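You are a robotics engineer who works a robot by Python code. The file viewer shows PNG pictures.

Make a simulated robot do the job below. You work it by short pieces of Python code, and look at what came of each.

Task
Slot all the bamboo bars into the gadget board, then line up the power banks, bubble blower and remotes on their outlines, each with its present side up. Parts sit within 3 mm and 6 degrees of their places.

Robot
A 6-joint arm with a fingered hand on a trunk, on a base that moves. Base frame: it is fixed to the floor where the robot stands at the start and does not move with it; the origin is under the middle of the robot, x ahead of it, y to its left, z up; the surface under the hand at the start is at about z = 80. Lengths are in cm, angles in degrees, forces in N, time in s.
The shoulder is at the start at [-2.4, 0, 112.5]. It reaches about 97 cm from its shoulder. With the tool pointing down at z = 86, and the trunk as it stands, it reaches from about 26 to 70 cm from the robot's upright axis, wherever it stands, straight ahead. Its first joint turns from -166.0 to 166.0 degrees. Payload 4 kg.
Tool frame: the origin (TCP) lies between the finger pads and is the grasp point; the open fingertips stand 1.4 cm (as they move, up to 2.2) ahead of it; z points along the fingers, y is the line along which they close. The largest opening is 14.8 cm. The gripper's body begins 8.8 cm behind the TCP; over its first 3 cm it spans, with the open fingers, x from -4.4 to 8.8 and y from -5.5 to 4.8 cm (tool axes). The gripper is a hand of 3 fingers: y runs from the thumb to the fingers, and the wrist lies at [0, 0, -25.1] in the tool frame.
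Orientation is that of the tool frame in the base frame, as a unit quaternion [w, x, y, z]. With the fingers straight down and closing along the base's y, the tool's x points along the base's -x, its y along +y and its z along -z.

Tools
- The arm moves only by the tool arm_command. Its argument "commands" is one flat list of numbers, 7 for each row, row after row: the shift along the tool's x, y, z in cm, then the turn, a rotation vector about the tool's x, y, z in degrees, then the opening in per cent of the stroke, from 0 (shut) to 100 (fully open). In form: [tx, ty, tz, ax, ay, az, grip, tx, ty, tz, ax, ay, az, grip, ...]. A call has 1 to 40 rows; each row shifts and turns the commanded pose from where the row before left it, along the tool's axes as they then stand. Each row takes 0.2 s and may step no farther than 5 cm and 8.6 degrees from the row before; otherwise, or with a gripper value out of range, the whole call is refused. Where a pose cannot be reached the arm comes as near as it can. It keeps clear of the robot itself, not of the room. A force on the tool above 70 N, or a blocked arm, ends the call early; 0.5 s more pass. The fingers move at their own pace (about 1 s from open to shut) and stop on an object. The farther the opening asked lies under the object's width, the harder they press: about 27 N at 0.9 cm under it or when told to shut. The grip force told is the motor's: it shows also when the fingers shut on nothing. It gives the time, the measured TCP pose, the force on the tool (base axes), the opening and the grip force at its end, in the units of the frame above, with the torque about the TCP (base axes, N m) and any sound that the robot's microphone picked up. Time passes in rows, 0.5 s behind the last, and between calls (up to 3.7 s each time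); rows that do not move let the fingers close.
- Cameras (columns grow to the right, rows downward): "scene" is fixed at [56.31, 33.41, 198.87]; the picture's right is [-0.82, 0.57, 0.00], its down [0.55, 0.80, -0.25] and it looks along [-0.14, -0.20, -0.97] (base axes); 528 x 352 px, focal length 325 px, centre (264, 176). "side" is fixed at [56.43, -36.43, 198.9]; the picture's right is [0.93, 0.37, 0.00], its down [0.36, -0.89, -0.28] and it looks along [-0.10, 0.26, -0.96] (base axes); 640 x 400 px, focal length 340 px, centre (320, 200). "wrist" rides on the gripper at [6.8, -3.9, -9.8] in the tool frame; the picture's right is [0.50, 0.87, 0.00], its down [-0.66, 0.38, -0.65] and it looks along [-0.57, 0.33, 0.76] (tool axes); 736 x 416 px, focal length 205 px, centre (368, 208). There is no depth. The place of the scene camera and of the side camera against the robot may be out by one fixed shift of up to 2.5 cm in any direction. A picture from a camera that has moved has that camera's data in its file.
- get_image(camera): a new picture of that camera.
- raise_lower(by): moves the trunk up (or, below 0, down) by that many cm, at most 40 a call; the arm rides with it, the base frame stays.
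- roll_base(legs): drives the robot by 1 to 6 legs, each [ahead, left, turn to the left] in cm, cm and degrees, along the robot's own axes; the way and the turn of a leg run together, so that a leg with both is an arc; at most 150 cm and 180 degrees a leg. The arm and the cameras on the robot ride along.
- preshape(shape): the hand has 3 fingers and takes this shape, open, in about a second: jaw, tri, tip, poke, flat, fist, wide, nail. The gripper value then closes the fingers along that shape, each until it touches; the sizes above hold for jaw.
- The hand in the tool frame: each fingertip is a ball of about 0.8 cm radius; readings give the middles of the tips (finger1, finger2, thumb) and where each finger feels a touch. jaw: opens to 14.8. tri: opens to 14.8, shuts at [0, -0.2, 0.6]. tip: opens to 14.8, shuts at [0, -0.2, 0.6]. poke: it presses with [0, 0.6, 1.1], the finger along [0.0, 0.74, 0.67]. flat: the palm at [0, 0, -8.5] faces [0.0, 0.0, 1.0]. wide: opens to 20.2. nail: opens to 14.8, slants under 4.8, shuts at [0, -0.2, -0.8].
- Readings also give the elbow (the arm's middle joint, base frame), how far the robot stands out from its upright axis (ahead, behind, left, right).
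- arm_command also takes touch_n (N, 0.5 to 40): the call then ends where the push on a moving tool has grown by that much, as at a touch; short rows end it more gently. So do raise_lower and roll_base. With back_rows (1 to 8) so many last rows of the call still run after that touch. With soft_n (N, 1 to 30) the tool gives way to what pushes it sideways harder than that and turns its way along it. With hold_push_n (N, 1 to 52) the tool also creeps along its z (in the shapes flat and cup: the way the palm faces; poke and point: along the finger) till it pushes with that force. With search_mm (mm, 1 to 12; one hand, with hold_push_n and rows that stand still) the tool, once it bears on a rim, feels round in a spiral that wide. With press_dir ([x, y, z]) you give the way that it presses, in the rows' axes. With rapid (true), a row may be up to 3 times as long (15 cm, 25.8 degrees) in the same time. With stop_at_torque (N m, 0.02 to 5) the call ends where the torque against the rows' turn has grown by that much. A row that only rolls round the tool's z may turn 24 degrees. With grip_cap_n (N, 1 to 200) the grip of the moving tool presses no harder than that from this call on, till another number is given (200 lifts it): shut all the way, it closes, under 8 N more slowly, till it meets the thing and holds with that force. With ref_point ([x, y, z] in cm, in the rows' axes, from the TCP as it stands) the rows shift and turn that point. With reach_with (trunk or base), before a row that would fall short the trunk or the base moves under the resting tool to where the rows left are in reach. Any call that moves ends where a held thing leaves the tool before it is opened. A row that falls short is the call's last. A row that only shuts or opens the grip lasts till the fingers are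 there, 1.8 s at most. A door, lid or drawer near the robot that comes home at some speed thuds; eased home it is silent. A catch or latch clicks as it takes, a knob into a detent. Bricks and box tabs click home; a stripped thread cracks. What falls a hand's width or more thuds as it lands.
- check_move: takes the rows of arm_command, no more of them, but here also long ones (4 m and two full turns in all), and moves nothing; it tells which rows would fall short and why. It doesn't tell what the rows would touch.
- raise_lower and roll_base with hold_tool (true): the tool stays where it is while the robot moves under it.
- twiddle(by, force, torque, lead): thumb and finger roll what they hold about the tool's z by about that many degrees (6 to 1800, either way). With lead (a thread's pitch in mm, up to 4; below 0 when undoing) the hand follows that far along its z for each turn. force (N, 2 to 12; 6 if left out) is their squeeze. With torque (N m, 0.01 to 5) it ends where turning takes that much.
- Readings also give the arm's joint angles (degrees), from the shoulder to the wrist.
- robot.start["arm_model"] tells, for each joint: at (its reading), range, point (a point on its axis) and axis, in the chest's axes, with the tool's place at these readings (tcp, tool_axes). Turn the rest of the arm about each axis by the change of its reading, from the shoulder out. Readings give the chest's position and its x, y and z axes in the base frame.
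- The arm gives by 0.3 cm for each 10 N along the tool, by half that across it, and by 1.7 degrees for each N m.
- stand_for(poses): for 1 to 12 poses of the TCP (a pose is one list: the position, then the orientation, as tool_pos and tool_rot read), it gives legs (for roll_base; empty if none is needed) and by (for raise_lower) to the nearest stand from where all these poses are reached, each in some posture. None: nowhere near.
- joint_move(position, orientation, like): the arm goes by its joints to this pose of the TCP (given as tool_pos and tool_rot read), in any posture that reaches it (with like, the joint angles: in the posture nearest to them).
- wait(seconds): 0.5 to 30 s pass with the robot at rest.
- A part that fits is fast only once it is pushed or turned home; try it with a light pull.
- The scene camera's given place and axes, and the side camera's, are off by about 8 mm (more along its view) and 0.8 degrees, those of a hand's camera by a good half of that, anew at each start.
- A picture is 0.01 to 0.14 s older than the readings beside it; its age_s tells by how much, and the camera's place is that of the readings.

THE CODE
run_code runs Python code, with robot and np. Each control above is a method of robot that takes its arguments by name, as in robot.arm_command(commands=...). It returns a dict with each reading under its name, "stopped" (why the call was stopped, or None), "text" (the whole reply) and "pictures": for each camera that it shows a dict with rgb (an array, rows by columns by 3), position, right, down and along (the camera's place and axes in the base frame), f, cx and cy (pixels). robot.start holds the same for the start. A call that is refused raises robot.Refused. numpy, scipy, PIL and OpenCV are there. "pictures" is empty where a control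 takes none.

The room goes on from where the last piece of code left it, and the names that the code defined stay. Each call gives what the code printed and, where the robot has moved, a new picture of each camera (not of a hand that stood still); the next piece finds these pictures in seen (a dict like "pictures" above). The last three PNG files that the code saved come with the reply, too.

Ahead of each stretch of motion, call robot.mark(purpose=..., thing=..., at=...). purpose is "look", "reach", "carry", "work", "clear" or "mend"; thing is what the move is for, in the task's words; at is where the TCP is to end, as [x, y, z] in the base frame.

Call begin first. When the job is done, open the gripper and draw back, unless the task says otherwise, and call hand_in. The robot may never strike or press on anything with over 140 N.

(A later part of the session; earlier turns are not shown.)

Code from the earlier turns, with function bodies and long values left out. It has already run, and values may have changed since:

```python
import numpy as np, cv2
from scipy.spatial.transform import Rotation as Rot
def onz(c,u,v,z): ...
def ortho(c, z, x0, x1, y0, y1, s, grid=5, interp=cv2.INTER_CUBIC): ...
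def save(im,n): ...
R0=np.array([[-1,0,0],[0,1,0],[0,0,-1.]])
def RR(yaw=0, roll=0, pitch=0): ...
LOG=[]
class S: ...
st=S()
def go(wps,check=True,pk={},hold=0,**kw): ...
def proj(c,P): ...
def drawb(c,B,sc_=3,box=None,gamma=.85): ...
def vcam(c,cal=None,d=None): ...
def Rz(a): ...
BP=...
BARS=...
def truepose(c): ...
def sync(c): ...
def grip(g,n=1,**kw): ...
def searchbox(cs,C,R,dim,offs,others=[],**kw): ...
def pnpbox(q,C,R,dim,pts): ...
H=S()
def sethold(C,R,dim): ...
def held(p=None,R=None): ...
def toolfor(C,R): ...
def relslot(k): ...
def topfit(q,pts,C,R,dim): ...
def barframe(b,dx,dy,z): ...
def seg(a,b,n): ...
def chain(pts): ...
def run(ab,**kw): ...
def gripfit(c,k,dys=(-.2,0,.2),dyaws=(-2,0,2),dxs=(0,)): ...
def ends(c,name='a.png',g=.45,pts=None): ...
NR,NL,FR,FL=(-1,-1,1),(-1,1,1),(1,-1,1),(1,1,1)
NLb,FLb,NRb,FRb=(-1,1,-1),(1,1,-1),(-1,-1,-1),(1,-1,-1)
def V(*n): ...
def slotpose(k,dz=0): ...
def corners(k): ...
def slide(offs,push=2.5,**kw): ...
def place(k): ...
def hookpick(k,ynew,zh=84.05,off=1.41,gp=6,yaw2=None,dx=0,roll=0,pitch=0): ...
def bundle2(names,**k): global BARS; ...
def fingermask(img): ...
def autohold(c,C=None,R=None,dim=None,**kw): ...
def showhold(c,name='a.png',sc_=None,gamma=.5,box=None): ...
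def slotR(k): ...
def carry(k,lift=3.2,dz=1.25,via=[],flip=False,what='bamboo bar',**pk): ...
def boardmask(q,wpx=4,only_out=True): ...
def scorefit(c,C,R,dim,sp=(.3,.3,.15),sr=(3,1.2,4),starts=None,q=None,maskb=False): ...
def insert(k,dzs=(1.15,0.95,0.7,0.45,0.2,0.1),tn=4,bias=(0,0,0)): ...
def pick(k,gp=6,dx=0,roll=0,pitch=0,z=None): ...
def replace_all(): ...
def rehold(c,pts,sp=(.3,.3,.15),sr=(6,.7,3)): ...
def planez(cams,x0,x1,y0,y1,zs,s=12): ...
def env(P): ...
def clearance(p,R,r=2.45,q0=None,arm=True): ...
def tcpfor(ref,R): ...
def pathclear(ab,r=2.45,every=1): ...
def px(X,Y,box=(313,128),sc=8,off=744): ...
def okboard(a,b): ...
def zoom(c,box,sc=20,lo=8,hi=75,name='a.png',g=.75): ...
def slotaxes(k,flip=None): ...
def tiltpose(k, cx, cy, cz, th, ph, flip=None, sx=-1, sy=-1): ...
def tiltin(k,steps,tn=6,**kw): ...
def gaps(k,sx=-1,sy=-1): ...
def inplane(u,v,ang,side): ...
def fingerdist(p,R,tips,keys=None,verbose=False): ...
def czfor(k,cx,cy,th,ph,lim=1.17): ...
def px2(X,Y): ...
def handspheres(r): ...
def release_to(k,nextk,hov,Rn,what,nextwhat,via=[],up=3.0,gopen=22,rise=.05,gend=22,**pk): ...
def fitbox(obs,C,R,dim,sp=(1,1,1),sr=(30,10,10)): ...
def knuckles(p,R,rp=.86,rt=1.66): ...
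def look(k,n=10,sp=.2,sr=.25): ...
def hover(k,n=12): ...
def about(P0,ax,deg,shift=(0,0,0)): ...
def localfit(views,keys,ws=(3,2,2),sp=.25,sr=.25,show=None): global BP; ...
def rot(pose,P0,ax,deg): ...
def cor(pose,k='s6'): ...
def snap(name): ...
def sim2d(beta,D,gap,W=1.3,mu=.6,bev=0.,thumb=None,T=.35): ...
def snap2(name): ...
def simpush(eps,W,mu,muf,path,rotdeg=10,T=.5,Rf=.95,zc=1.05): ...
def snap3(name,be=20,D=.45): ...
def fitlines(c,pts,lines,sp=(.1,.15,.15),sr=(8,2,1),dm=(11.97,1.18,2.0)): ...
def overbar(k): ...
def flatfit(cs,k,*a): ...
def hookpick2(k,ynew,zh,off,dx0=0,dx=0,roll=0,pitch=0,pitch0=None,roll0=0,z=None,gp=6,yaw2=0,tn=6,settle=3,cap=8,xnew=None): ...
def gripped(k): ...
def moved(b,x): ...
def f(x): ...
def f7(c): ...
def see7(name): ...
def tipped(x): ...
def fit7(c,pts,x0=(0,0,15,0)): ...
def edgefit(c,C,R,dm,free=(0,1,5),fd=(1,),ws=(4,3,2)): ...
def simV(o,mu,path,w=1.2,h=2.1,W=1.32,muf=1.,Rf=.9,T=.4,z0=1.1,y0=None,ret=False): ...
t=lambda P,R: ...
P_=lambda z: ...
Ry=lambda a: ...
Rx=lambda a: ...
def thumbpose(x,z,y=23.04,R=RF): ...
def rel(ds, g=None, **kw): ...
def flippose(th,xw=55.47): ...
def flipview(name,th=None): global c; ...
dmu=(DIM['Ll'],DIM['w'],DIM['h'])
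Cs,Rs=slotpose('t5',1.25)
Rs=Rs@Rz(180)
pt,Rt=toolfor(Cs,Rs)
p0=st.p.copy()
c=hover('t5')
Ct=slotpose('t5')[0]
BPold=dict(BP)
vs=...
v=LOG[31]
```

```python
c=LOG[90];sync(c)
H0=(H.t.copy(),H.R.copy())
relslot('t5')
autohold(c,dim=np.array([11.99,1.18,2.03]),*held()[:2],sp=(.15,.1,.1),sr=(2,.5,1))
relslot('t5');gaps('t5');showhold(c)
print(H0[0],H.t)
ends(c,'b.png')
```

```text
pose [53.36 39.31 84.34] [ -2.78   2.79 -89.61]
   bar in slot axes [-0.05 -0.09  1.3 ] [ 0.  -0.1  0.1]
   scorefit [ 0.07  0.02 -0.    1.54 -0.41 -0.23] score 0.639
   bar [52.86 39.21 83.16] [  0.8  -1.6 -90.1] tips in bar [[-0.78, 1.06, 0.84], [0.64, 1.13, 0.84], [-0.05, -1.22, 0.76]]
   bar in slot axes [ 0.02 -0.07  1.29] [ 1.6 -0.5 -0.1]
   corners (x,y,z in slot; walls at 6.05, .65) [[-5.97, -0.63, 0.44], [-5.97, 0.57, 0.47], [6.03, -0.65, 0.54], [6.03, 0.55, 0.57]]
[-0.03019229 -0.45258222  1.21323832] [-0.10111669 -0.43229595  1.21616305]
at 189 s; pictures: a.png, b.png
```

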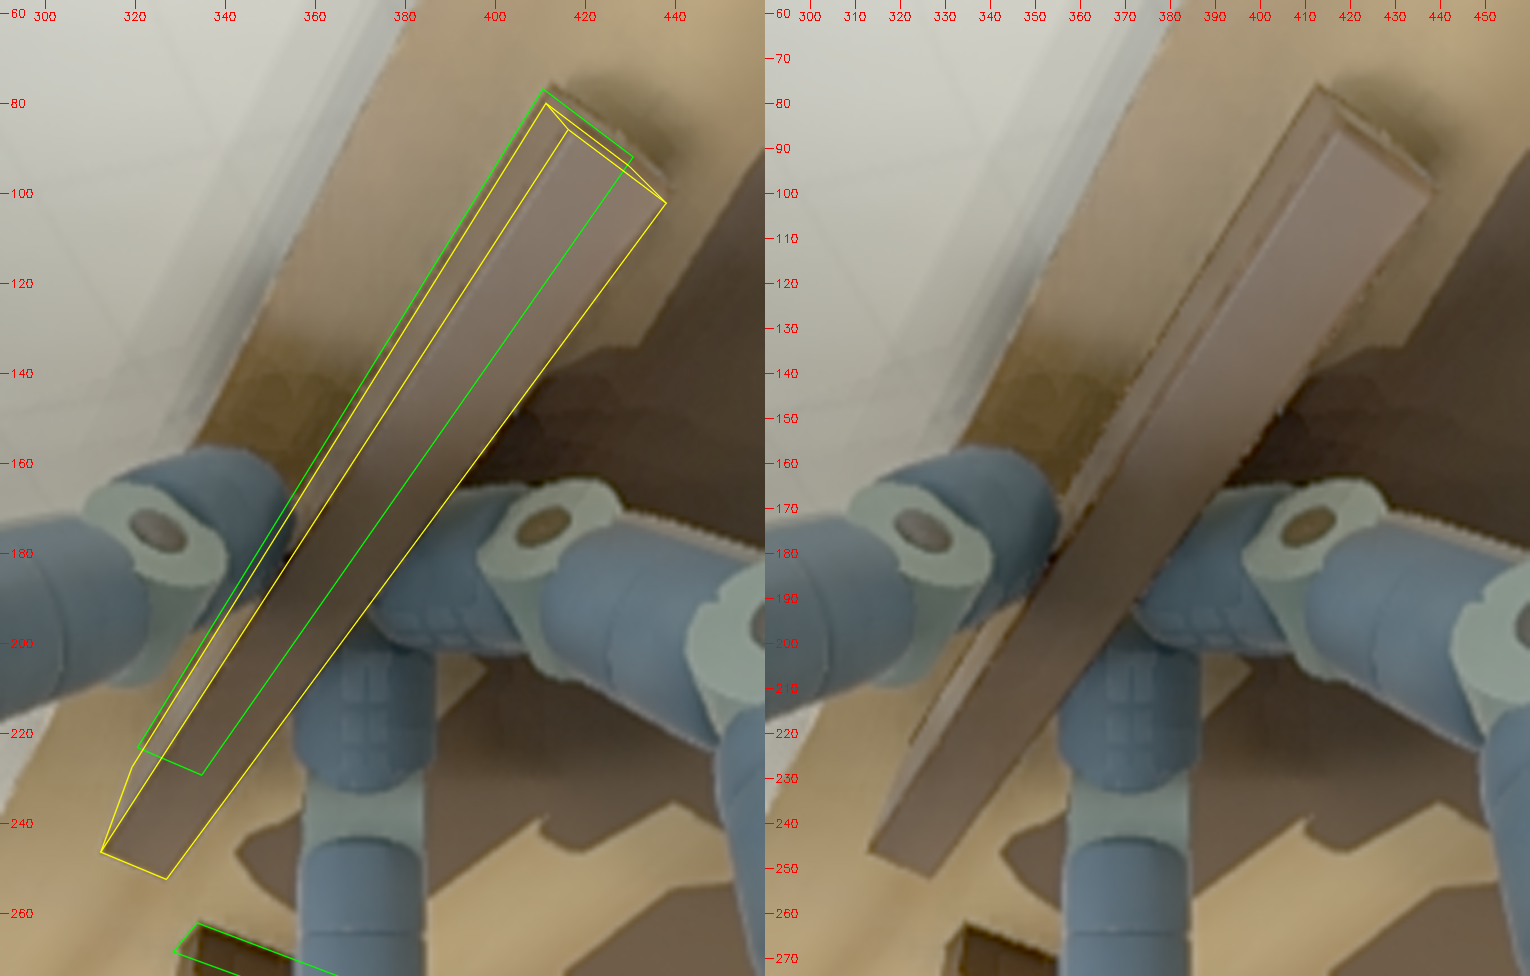

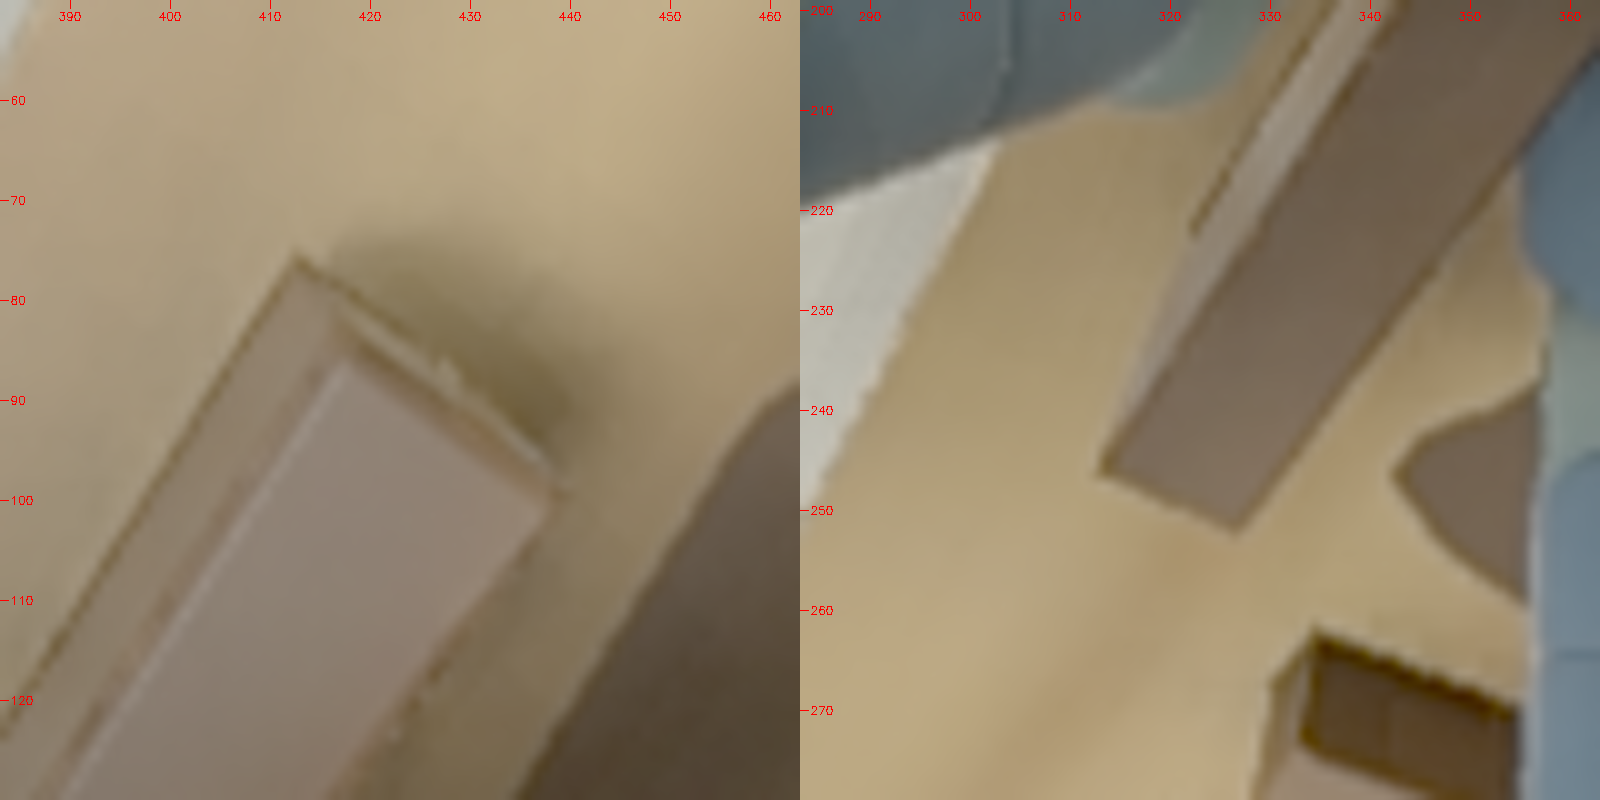

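```python
print(NR,NL,FR,FL,NRb)
fitlines(c,[(NRb,(412.6,75.3)),(NL,(440,99.3)),(FR,(312.6,246.2)),(FL,(327,252.6)),(NR,(416.3,82.5))],[],sp=(.3,.15,.12),sr=(2,1.5,1),dm=(11.99,1.2,2.03))
relslot('t5');gaps('t5');showhold(c);print(H.t,Rot.from_matrix(H.R@R0).as_rotvec(degrees=True))
# same fit on the picture where the bar still stood on the board
cg=LOG[89];q=vcam(cg)
for u,v,z in((412.6,76,81.67),(440,100,83.68),(312.6,247,83.68),(327,253,83.68)): print(onz(q,u,v,z).round(2))
print(truepose(cg)[0])
```

```text
(-1, -1, 1) (-1, 1, 1) (1, -1, 1) (1, 1, 1) (-1, -1, -1)
   res [-0.4  0.5 -0.1  0.1 -0.2 -0.1  0.4 -0.3  0.3 -0.4]
   bar in slot axes [-0.13 -0.14  1.51] [1.9 0.8 0.4]
   corners (x,y,z in slot; walls at 6.05, .65) [[-6.14, -0.74, 0.78], [-6.14, 0.45, 0.82], [5.86, -0.66, 0.62], [5.85, 0.54, 0.66]]
[ 0.05004089 -0.51201586  1.00797994] [-5.49972341  0.74675528 -0.06188886]
[54.43 29.04 81.67]
[55.52 28.98 83.68]
[54.26 16.84 83.68]
[55.47 16.69 83.68]
[55.38441948 22.97859758 83.89259003]
at 189 s; pictures: a.png
```

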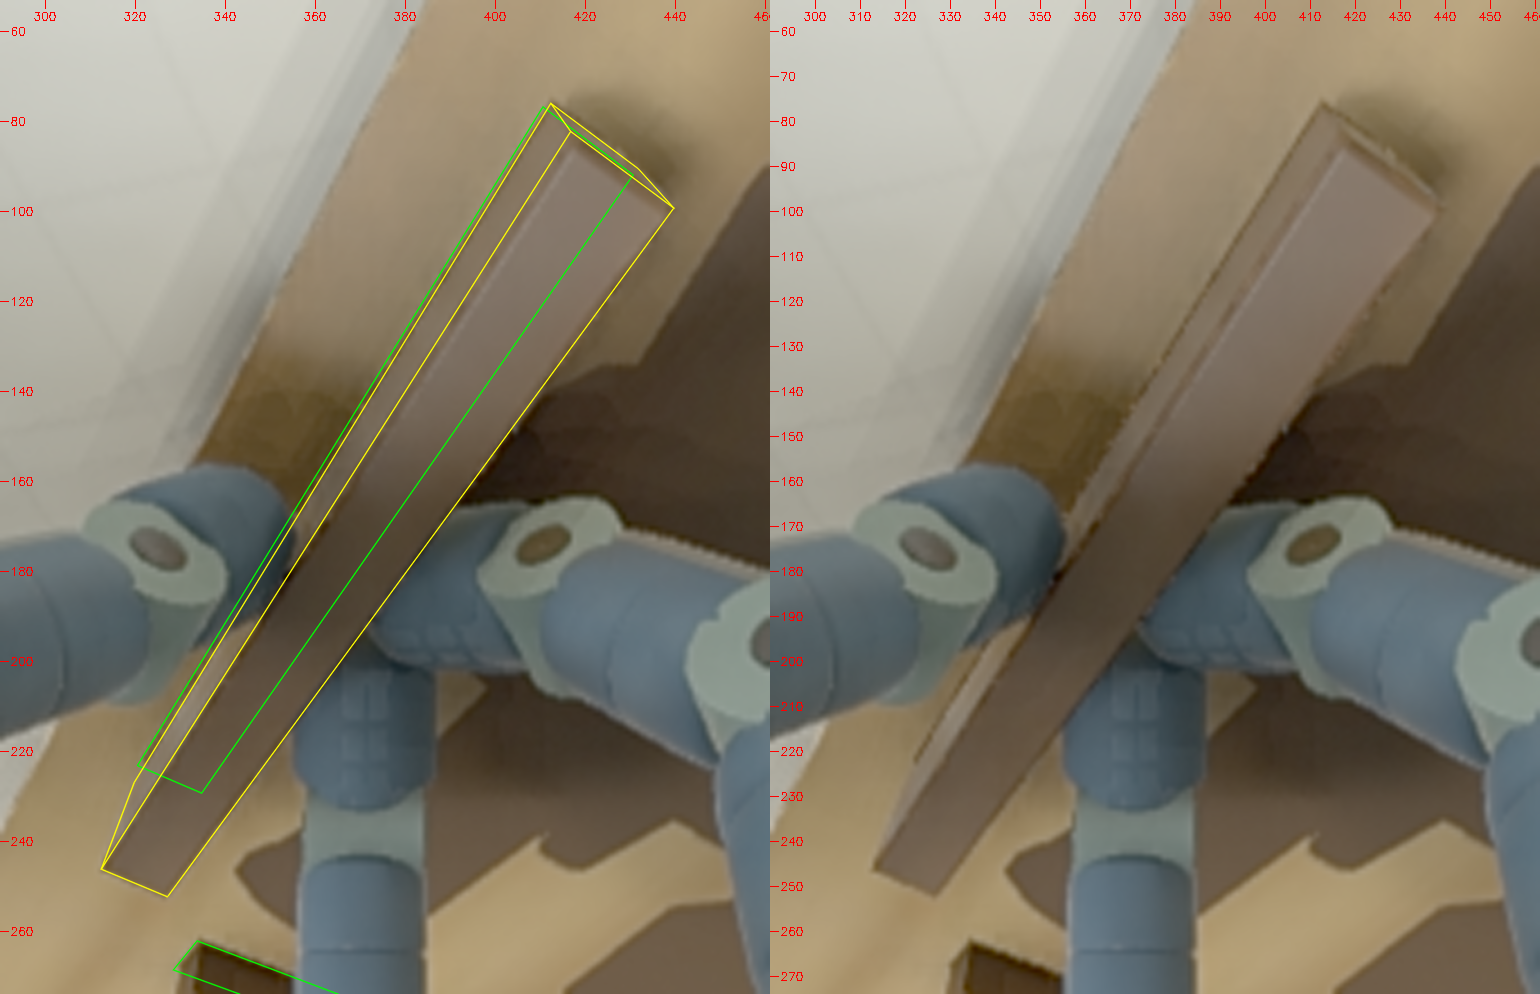

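```python
pg,Rg=truepose(LOG[89])
Cg=np.array([54.95,23.0,82.75]);Rb=Rz(-90.25)@Rx(4.5)
H.t=Rg.T@(Cg-pg);H.R=Rg.T@Rb;H.dim=np.array(dmu);print(H.t)
relslot('t5')
c=insert('t5',dzs=(1.2,1.0,.85,.7,.5,.3),tn=4)
```

```text
[ 0.0199054  -0.43264383  1.14329061]
   bar in slot axes [-0.1  -0.07  1.37] [ 1.  -0.1  0.1]
t 190.7 stop None | p [53.74, 39.32, 83.31] rv [ -3.2   3.6 -89.6] F [-0.4, 0.4, 0.0] M [0.02, 0.02, 0.0] gap 1.77 gf 8.2
    {'fingertips': [[0.64, 0.7, 0.33], [-0.74, 0.61, 0.27], [-0.03, -1.71, 0.57]], 'touch': [[0.61, 0.11, 0.41], [-0.58, 0.12, 0.42], [0.08, -1.22, 0.53]], 'joint angles': [-29.3, 48.9, 0.0, 80.7, -2.0, 47.5, 30.3], "joints allow a turn about the tool's z of": [140.0, -200.0], 'robot x, y, heading': [6.33, 9.77, 0.0], 'chest position': [0.61, 10.1, 112.92]}
    rows 6 err [0.29 0.11 0.04]
   view n 129 med 0.27 d [-0.18 -0.08 -0.09 -0.35 -0.17 -0.08]
   pose [53.5  39.25 83.19] [ -3.38   3.11 -89.66]
   bar in slot axes [-0.04  0.06  0.22] [ 0.5 -0.3  0. ]
   tips z [82.81, 82.88, 82.75]
at 191 s; pictures: scene, wrist, side, a.png
```

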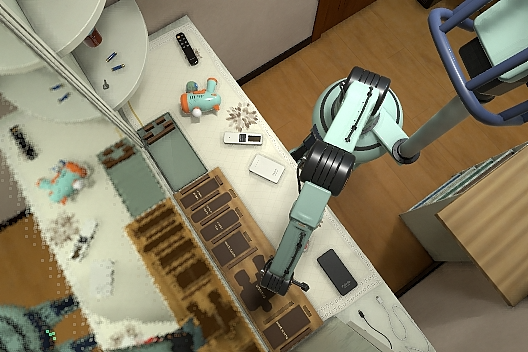

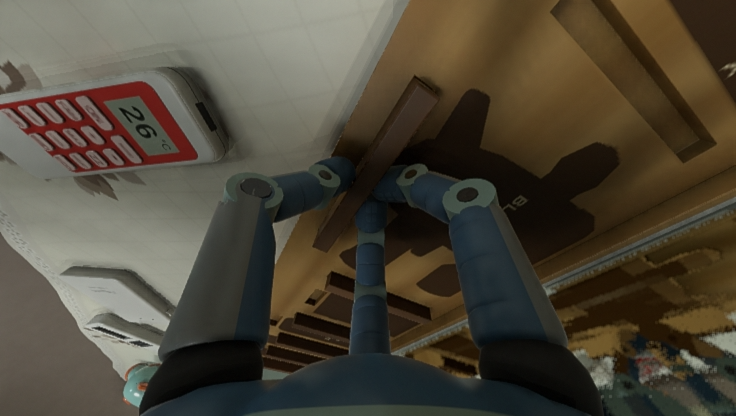

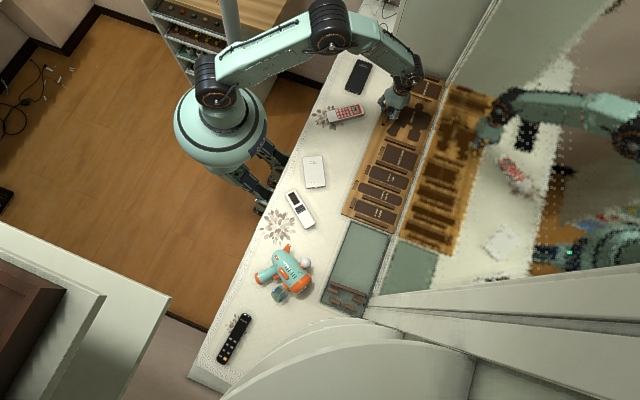

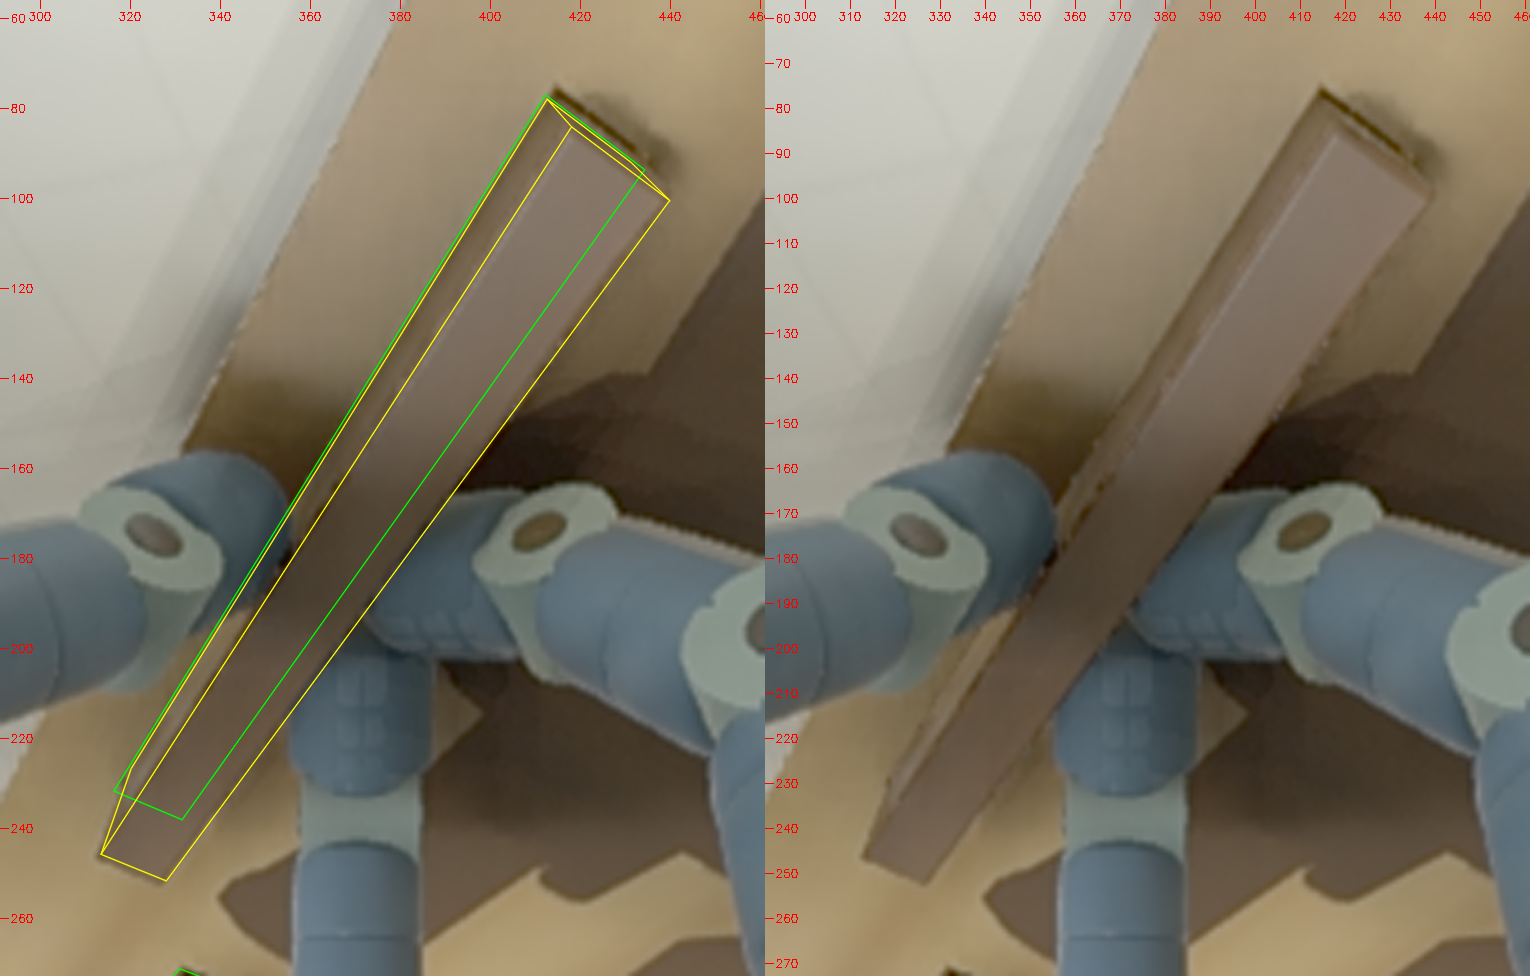

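```python
print([(v['name'],v['tp'].round(2)) for v in LOG if v['name'] in('overL5','overL6','gripL6','overS1','gripS1','gripL5')])
b=BARS['L8'];hov=barframe(b,0,.55,85.0);Rn=RR(b[2],0,8)
r=release_to('t5','L8',hov,Rn,'bamboo bar','bamboo bar',via=[([55.5,25,87.2],None,22),([60.5,-20,87.2],Rn,22)])
c=overbar('L8')
```

```text
[('overL5', array([ 61.69, -20.36,  84.67])), ('gripL5', array([ 61.83, -20.4 ,  83.03])), ('overS1', array([ 65.6 , -21.67,  84.96])), ('gripS1', array([ 65.66, -20.46,  83.16])), ('overL6', array([ 59.93, -23.67,  84.79])), ('gripL6', array([ 59.69, -21.85,  83.28]))]
   path {'mirror': (3.9, 'hand', 20), 'shelf': (3.8, 'hand', 20), 'shelf2': (5.3, 'wrist', 20)}
t 196.5 stop None | p [62.19, -27.95, 84.53] rv [ 0.3 -7.6  2.3] F [-0.1, -0.7, -0.5] M [0.03, 0.0, -0.01] gap 3.28 gf 0.0
    {'fingertips': [[2.18, 1.16, 0.62], [-2.11, 1.14, 0.66], [-0.03, -2.51, 0.59]], 'joint angles': [34.8, 59.7, 0.0, 55.7, 11.3, 52.9, -133.0], "joints allow a turn about the tool's z of": [300.0, -40.0], 'robot x, y, heading': [6.33, 9.77, 0.0], 'chest position': [0.61, 10.1, 112.92]}
    rows 25 err [ 0.29  0.12 -0.47]
   view n 125 med 0.24 d [-0.24 -0.36 -0.1   0.27 -0.04  0.02]
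   pose [ 61.88 -28.27  84.47] [ 0.57 -7.64  2.33]
   L8 [ 61.95 -28.58   2.51] 53 0.59
[[59.76, -27.19, 83.57], [64.01, -27.04, 84.1], [62.09, -30.77, 83.87]]
at 197 s; pictures: scene, wrist, side, a.png
```

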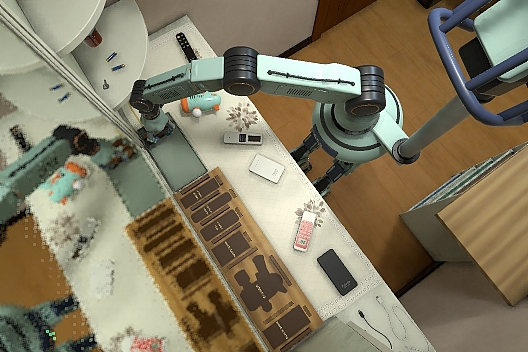

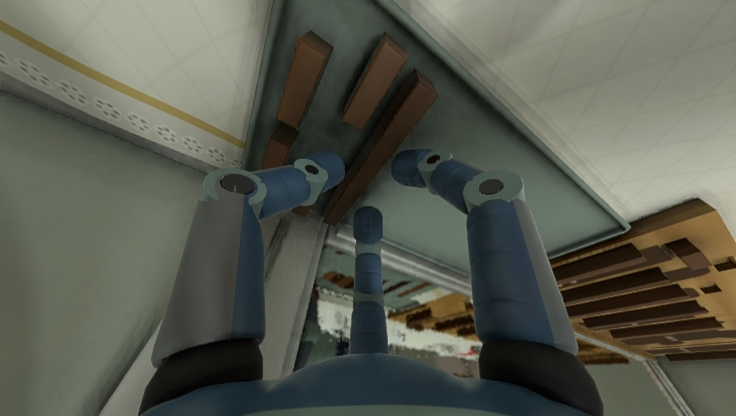

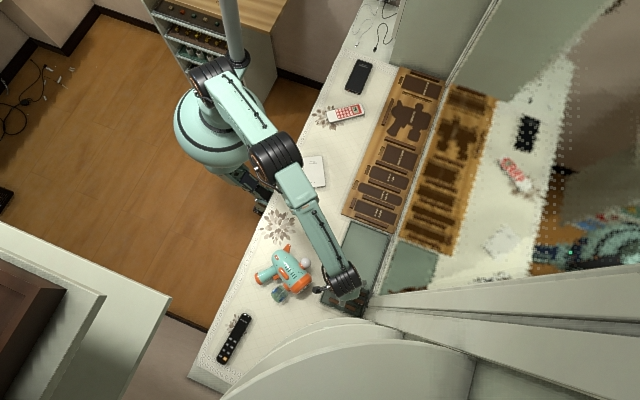

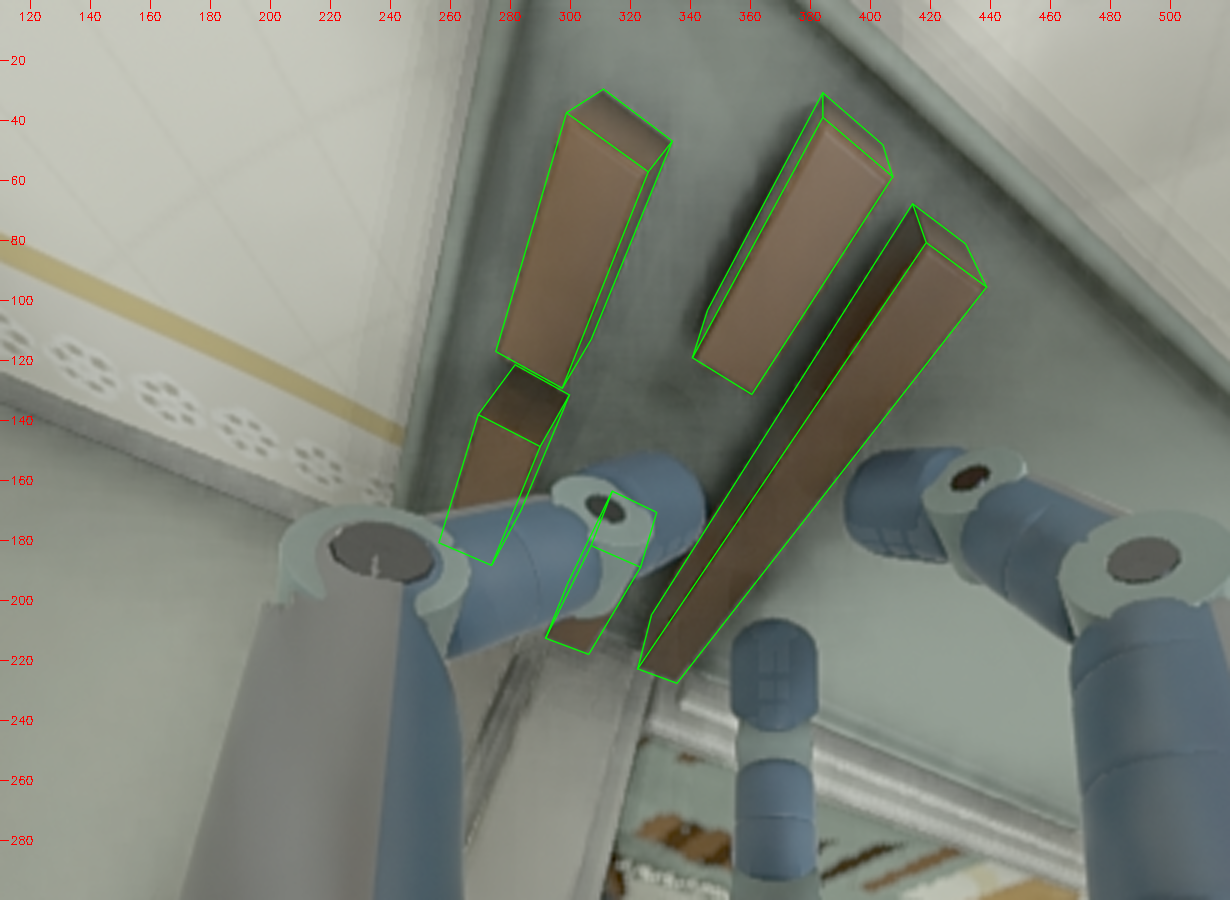

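```python
r=pick('L8',dx=-.05,pitch=8,z=83.03)
c=gripped('L8')
```

```text
t 198.7 stop None | p [62.1, -27.76, 82.99] rv [-0.7 -8.1  2.3] F [-0.1, 0.7, 0.1] M [0.03, -0.01, -0.02] gap 1.62 gf 8.4
    {'mean force': [-0.19, -0.21, 0.18], 'fingertips': [[0.68, 0.68, 0.25], [-0.8, 0.65, 0.25], [-0.03, -1.62, 0.66]], 'touch': [[0.78, 0.06, 0.37], [-0.64, 0.1, 0.33], [0.02, -1.1, 0.52]], 'joint angles': [34.4, 60.1, 0.0, 57.6, 11.0, 49.6, -132.9], "joints allow a turn about the tool's z of": [300.0, -40.0], 'robot x, y, heading': [6.33, 9.77, 0.0], 'chest position': [0.61, 10.1, 112.92]}
    rows 6 err [ 0.22  0.3  -0.04]
   view n 103 med 0.24 d [-0.18 -0.28 -0.04  0.26  0.06  0.03]
   pose [ 61.88 -28.04  82.99] [-0.42 -8.06  2.37]
   scorefit [-0.08  0.02 -0.1   0.95 -0.44  0.67] score 0.689
   bar [ 61.92 -28.51  81.79] [ 4.  -0.4  3.2] tips in bar [[-0.64, 1.21, 0.77], [0.83, 1.18, 0.97], [0.08, -1.12, 0.64]]
at 199 s; pictures: scene, wrist, side, a.png
```

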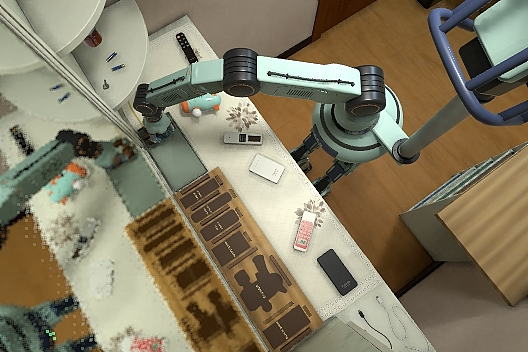

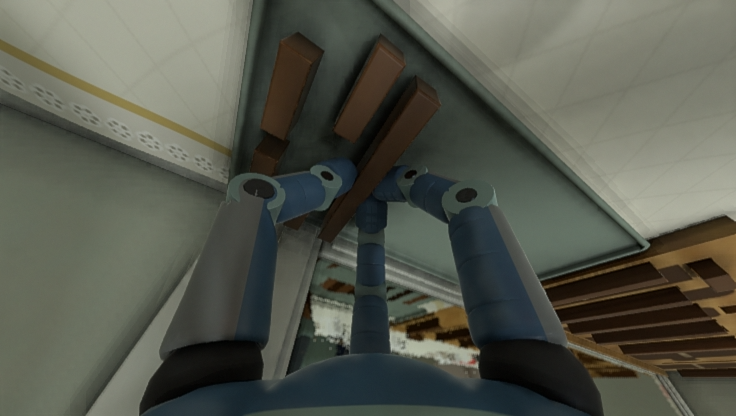

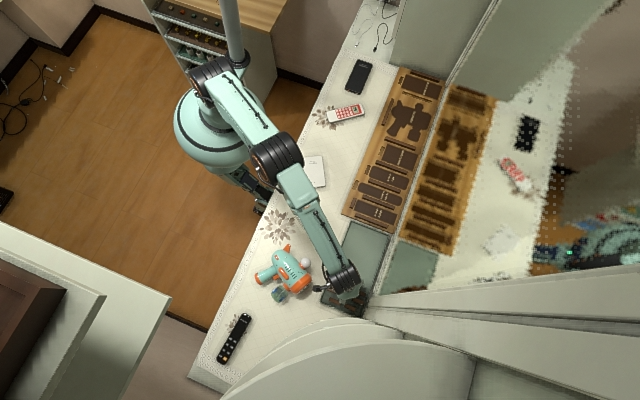

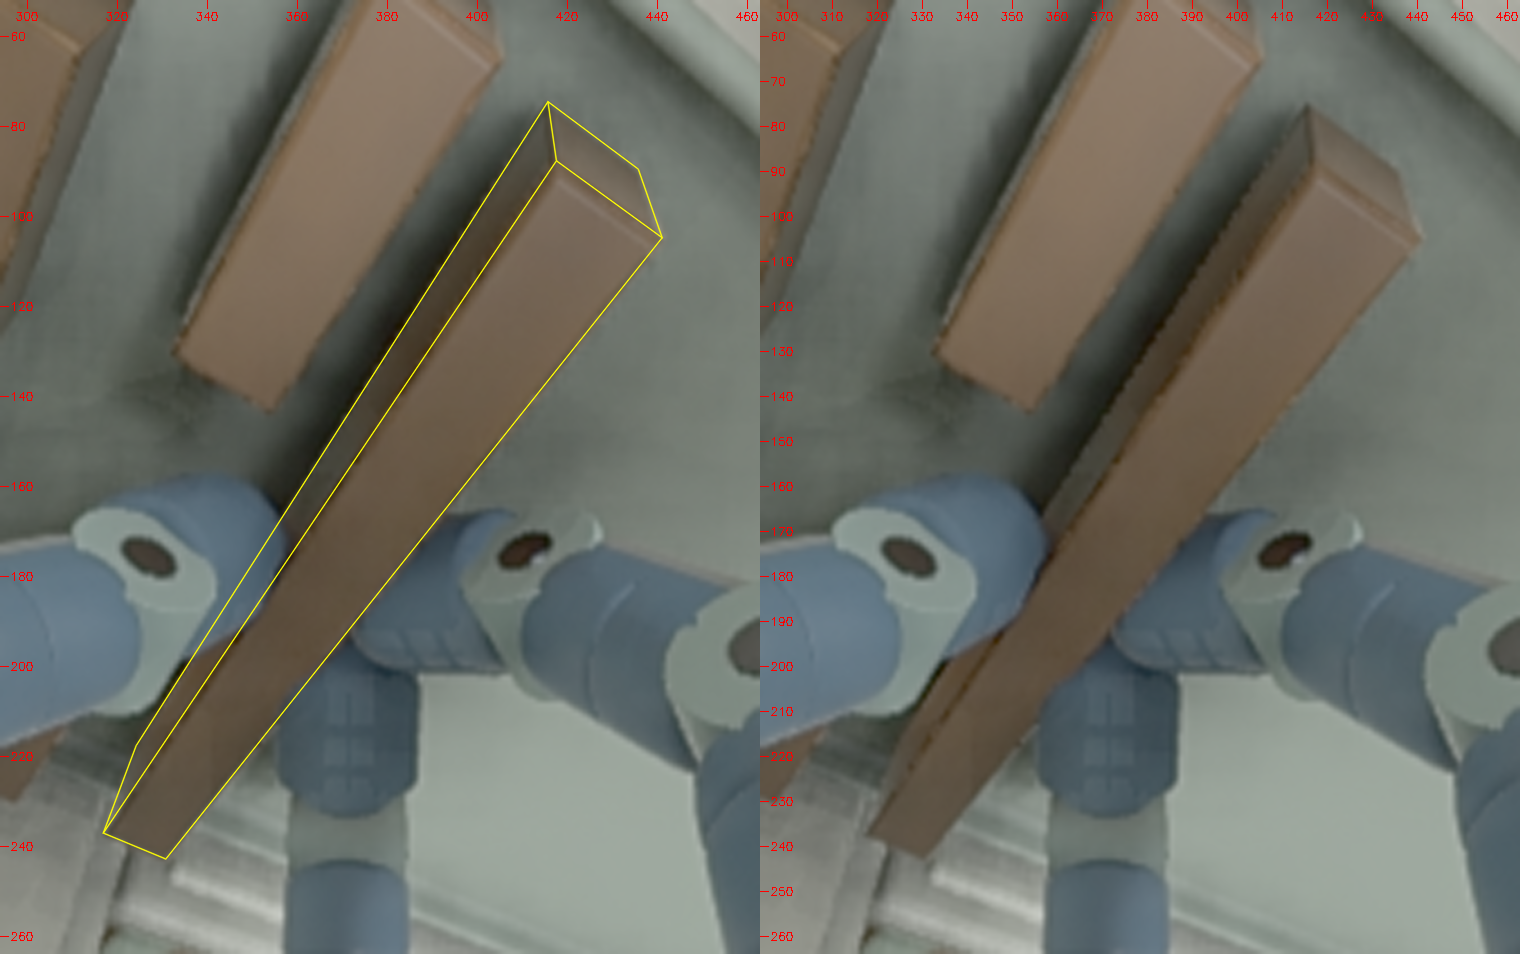

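```python
del BARS['L8']
c=carry('s5',lift=3.8,dz=1.45)
```

```text
t 203.9 stop None | p [61.57, 51.15, 84.47] rv [-4.7 -7.6 -0.1] F [-0.1, -0.3, 0.3] M [-0.06, -0.01, 0.01] gap 1.45 gf 8.0
    {'fingertips': [[0.68, 0.68, 0.25], [-0.8, 0.68, 0.34], [-0.03, -1.62, 0.66]], 'touch': [[0.53, 0.2, 0.36], [-0.52, 0.16, 0.43], [0.04, -1.1, 0.53]], 'joint angles': [-38.3, 65.8, 0.0, 43.7, -14.8, 62.2, -45.2], "joints allow a turn about the tool's z of": [210.0, -120.0], 'robot x, y, heading': [6.33, 9.77, 0.0], 'chest position': [0.61, 10.1, 112.92]}
    rows 24 err [ 0.1   0.33 -0.01] [-0.13  0.04  0.4 ]
   view n 47 med 0.08 d [-0.21 -0.13  0.1   0.07  0.1   0.04]
   pose [61.35 50.97 84.55] [-4.68 -7.52 -0.02]
   bar in slot axes [-0.11  0.15  1.52] [-0.1  0.1  0.5]
   corners (x,y,z in slot; walls at 6.05, .65) [[-6.1, -0.51, 0.75], [-6.12, 0.69, 0.74], [5.89, -0.4, 0.73], [5.88, 0.8, 0.72]]
at 204 s; pictures: scene, wrist, side, a.png
```

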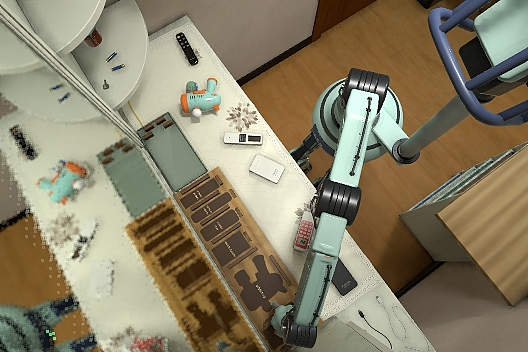

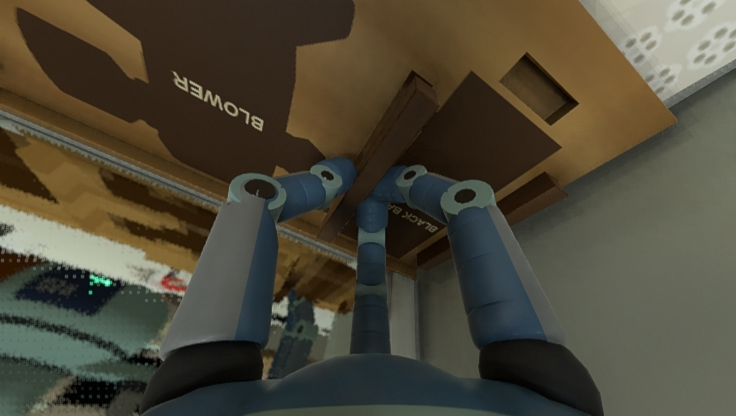

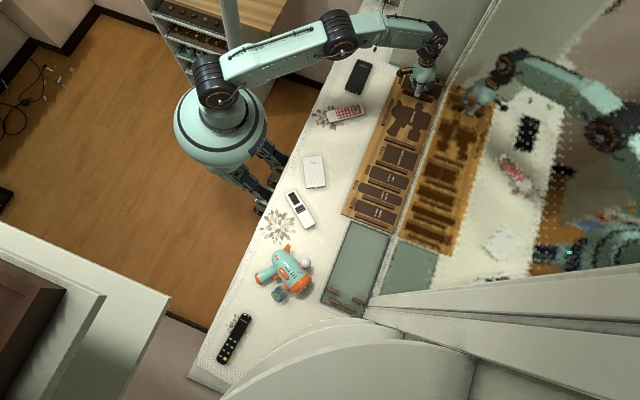

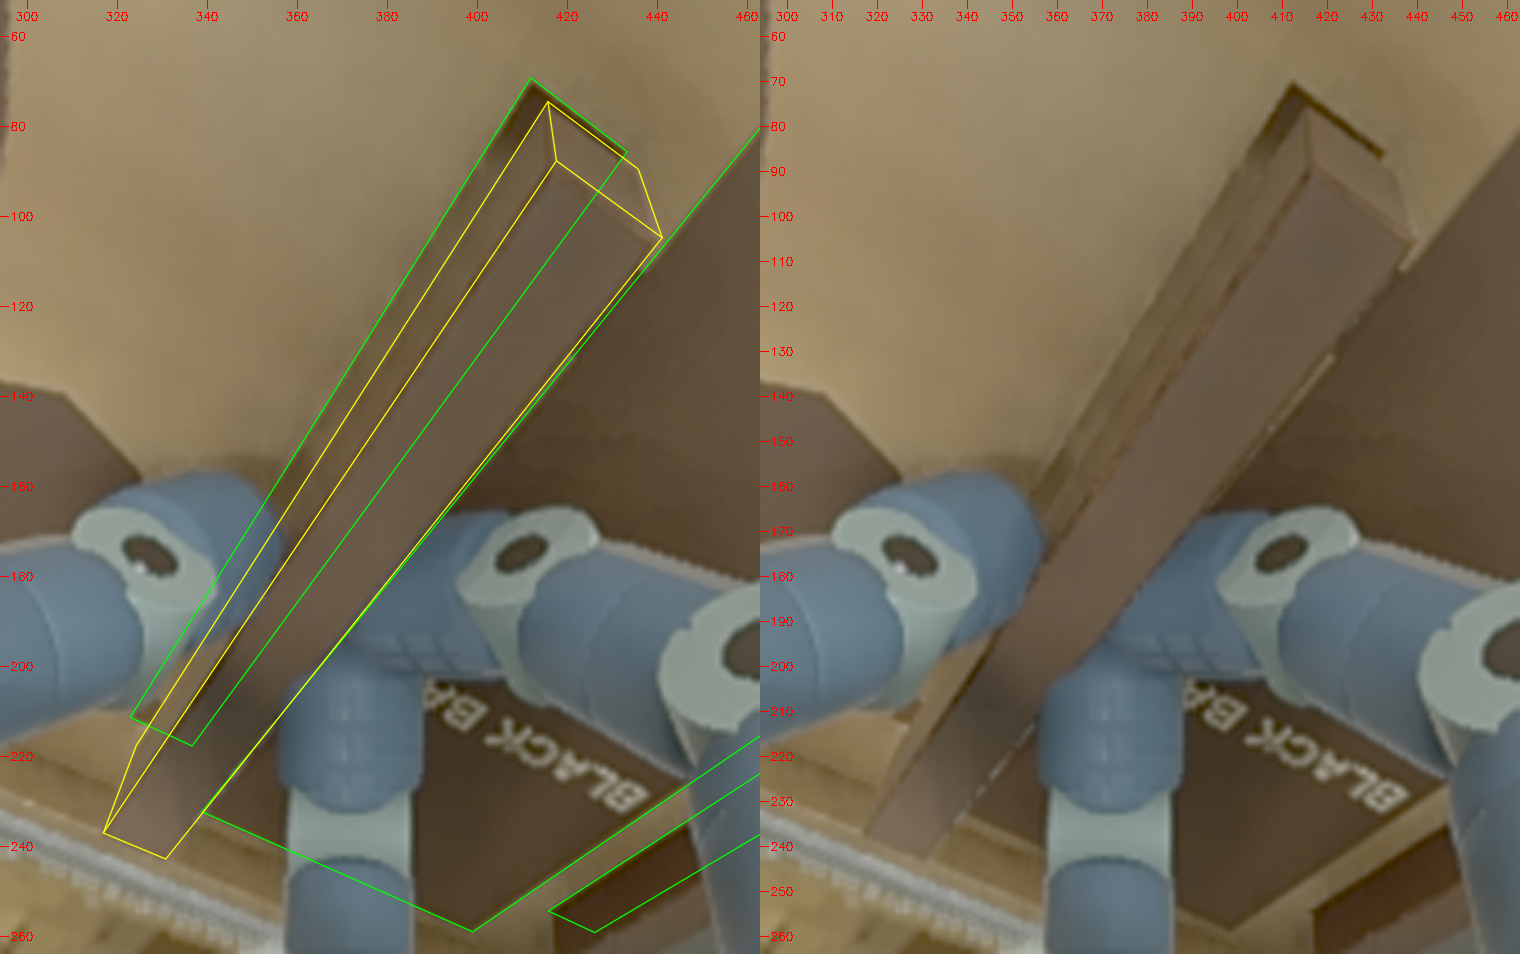

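```python
fitlines(c,[(NRb,(415.4,75.6)),(NL,(440.3,105.2)),(FR,(316.5,237)),(FL,(330.3,243)),(NR,(416.7,88.5))],[],sp=(.3,.1,.06),sr=(1.5,1,1),dm=(11.96,1.18,2.02))
relslot('s5')
c=insert('s5',dzs=(1.35,1.1,.9,.72,.5,.3),tn=4)
```

```text
res [-0.1 -0.1  0.1  0.4 -0.1  0.1  0.1  0.  -0.  -0.3]
   bar in slot axes [-0.05  0.14  1.49] [0.5 0.  0.4]
t 205.6 stop None | p [61.62, 50.87, 83.33] rv [-5.3 -7.2 -0.6] F [-0.5, -0.7, 3.0] M [-0.04, -0.01, -0.02] gap 1.46 gf 7.8
    {'fingertips': [[0.64, 0.7, 0.33], [-0.8, 0.68, 0.34], [-0.03, -1.62, 0.66]], 'touch': [[0.5, 0.22, 0.38], [-0.46, 0.39, 0.36], [0.07, -1.31, 0.81]], 'joint angles': [-38.1, 67.3, 0.0, 42.5, -15.0, 62.4, -44.8], "joints allow a turn about the tool's z of": [210.0, -120.0], 'robot x, y, heading': [6.33, 9.77, 0.0], 'chest position': [0.6, 10.09, 112.92]}
    rows 6 err [ 0.21  0.04 -0.02]
   view n 56 med 0.1 d [-0.18 -0.11  0.05  0.07  0.07  0.06]
   pose [61.4  50.81 83.39] [-5.18 -7.21 -0.51]
   bar in slot axes [-0.02 -0.02  0.34] [ 0.   0.3 -0.1]
   tips z [82.92, 83.1, 82.89]
at 206 s; pictures: scene, wrist, side, a.png
```

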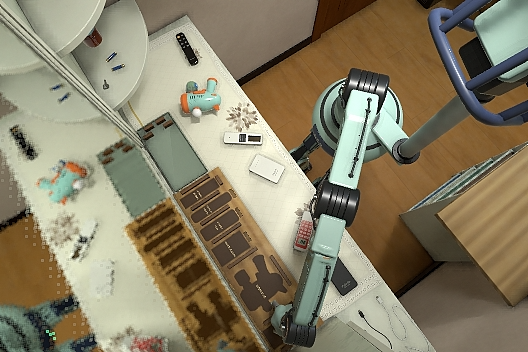

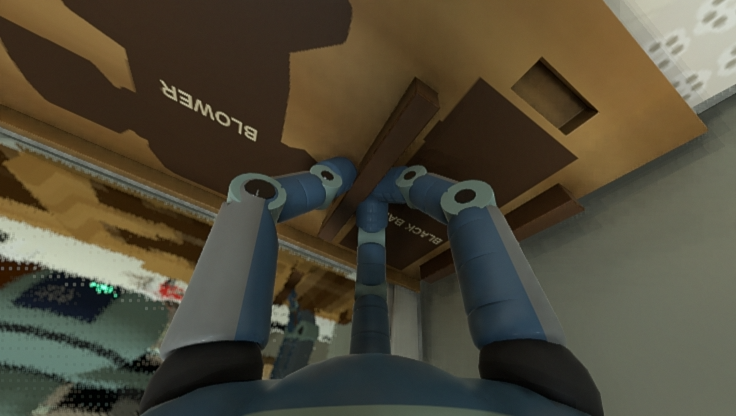

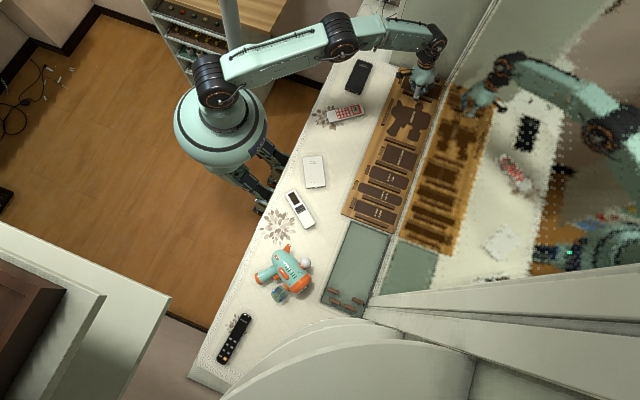

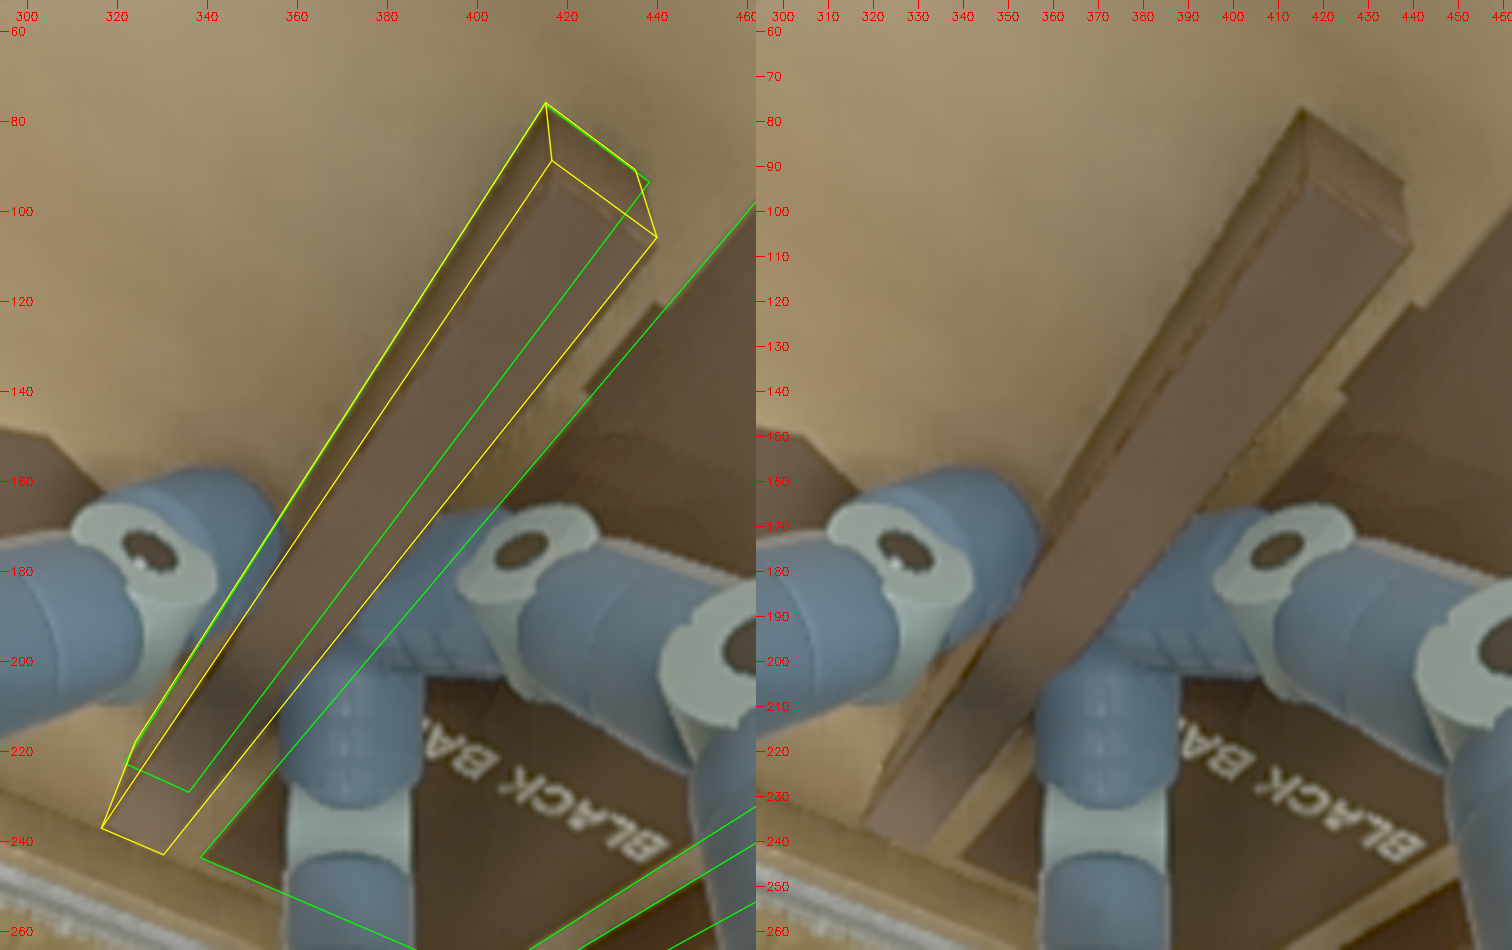

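```python
v=[x for x in LOG if x['name']=='overL8'][-1];q=vcam(v)
for k in list(BARS): flatfit([q],k)
v2=[x for x in LOG if x['name']=='liftL7'][-1]
im=ortho(vcam(v2),81.6,52,72,-38,-26,50,grid=1)
im2=ortho(vcam(v),81.6,52,72,-38,-26,50,grid=1)
save(255*(np.hstack([im,im2])/255)**.6,'a.png')
```

```text
   S2 [ 57.55 -30.89   0.85] 16 0.32
   S3 [ 66.24 -30.9    0.85] 6 0.17
   S4 [ 59.34 -33.78  -0.1 ] 18 0.47
   S5 [ 64.47 -33.82  -2.02] 15 0.45
at 206 s; pictures: a.png
```

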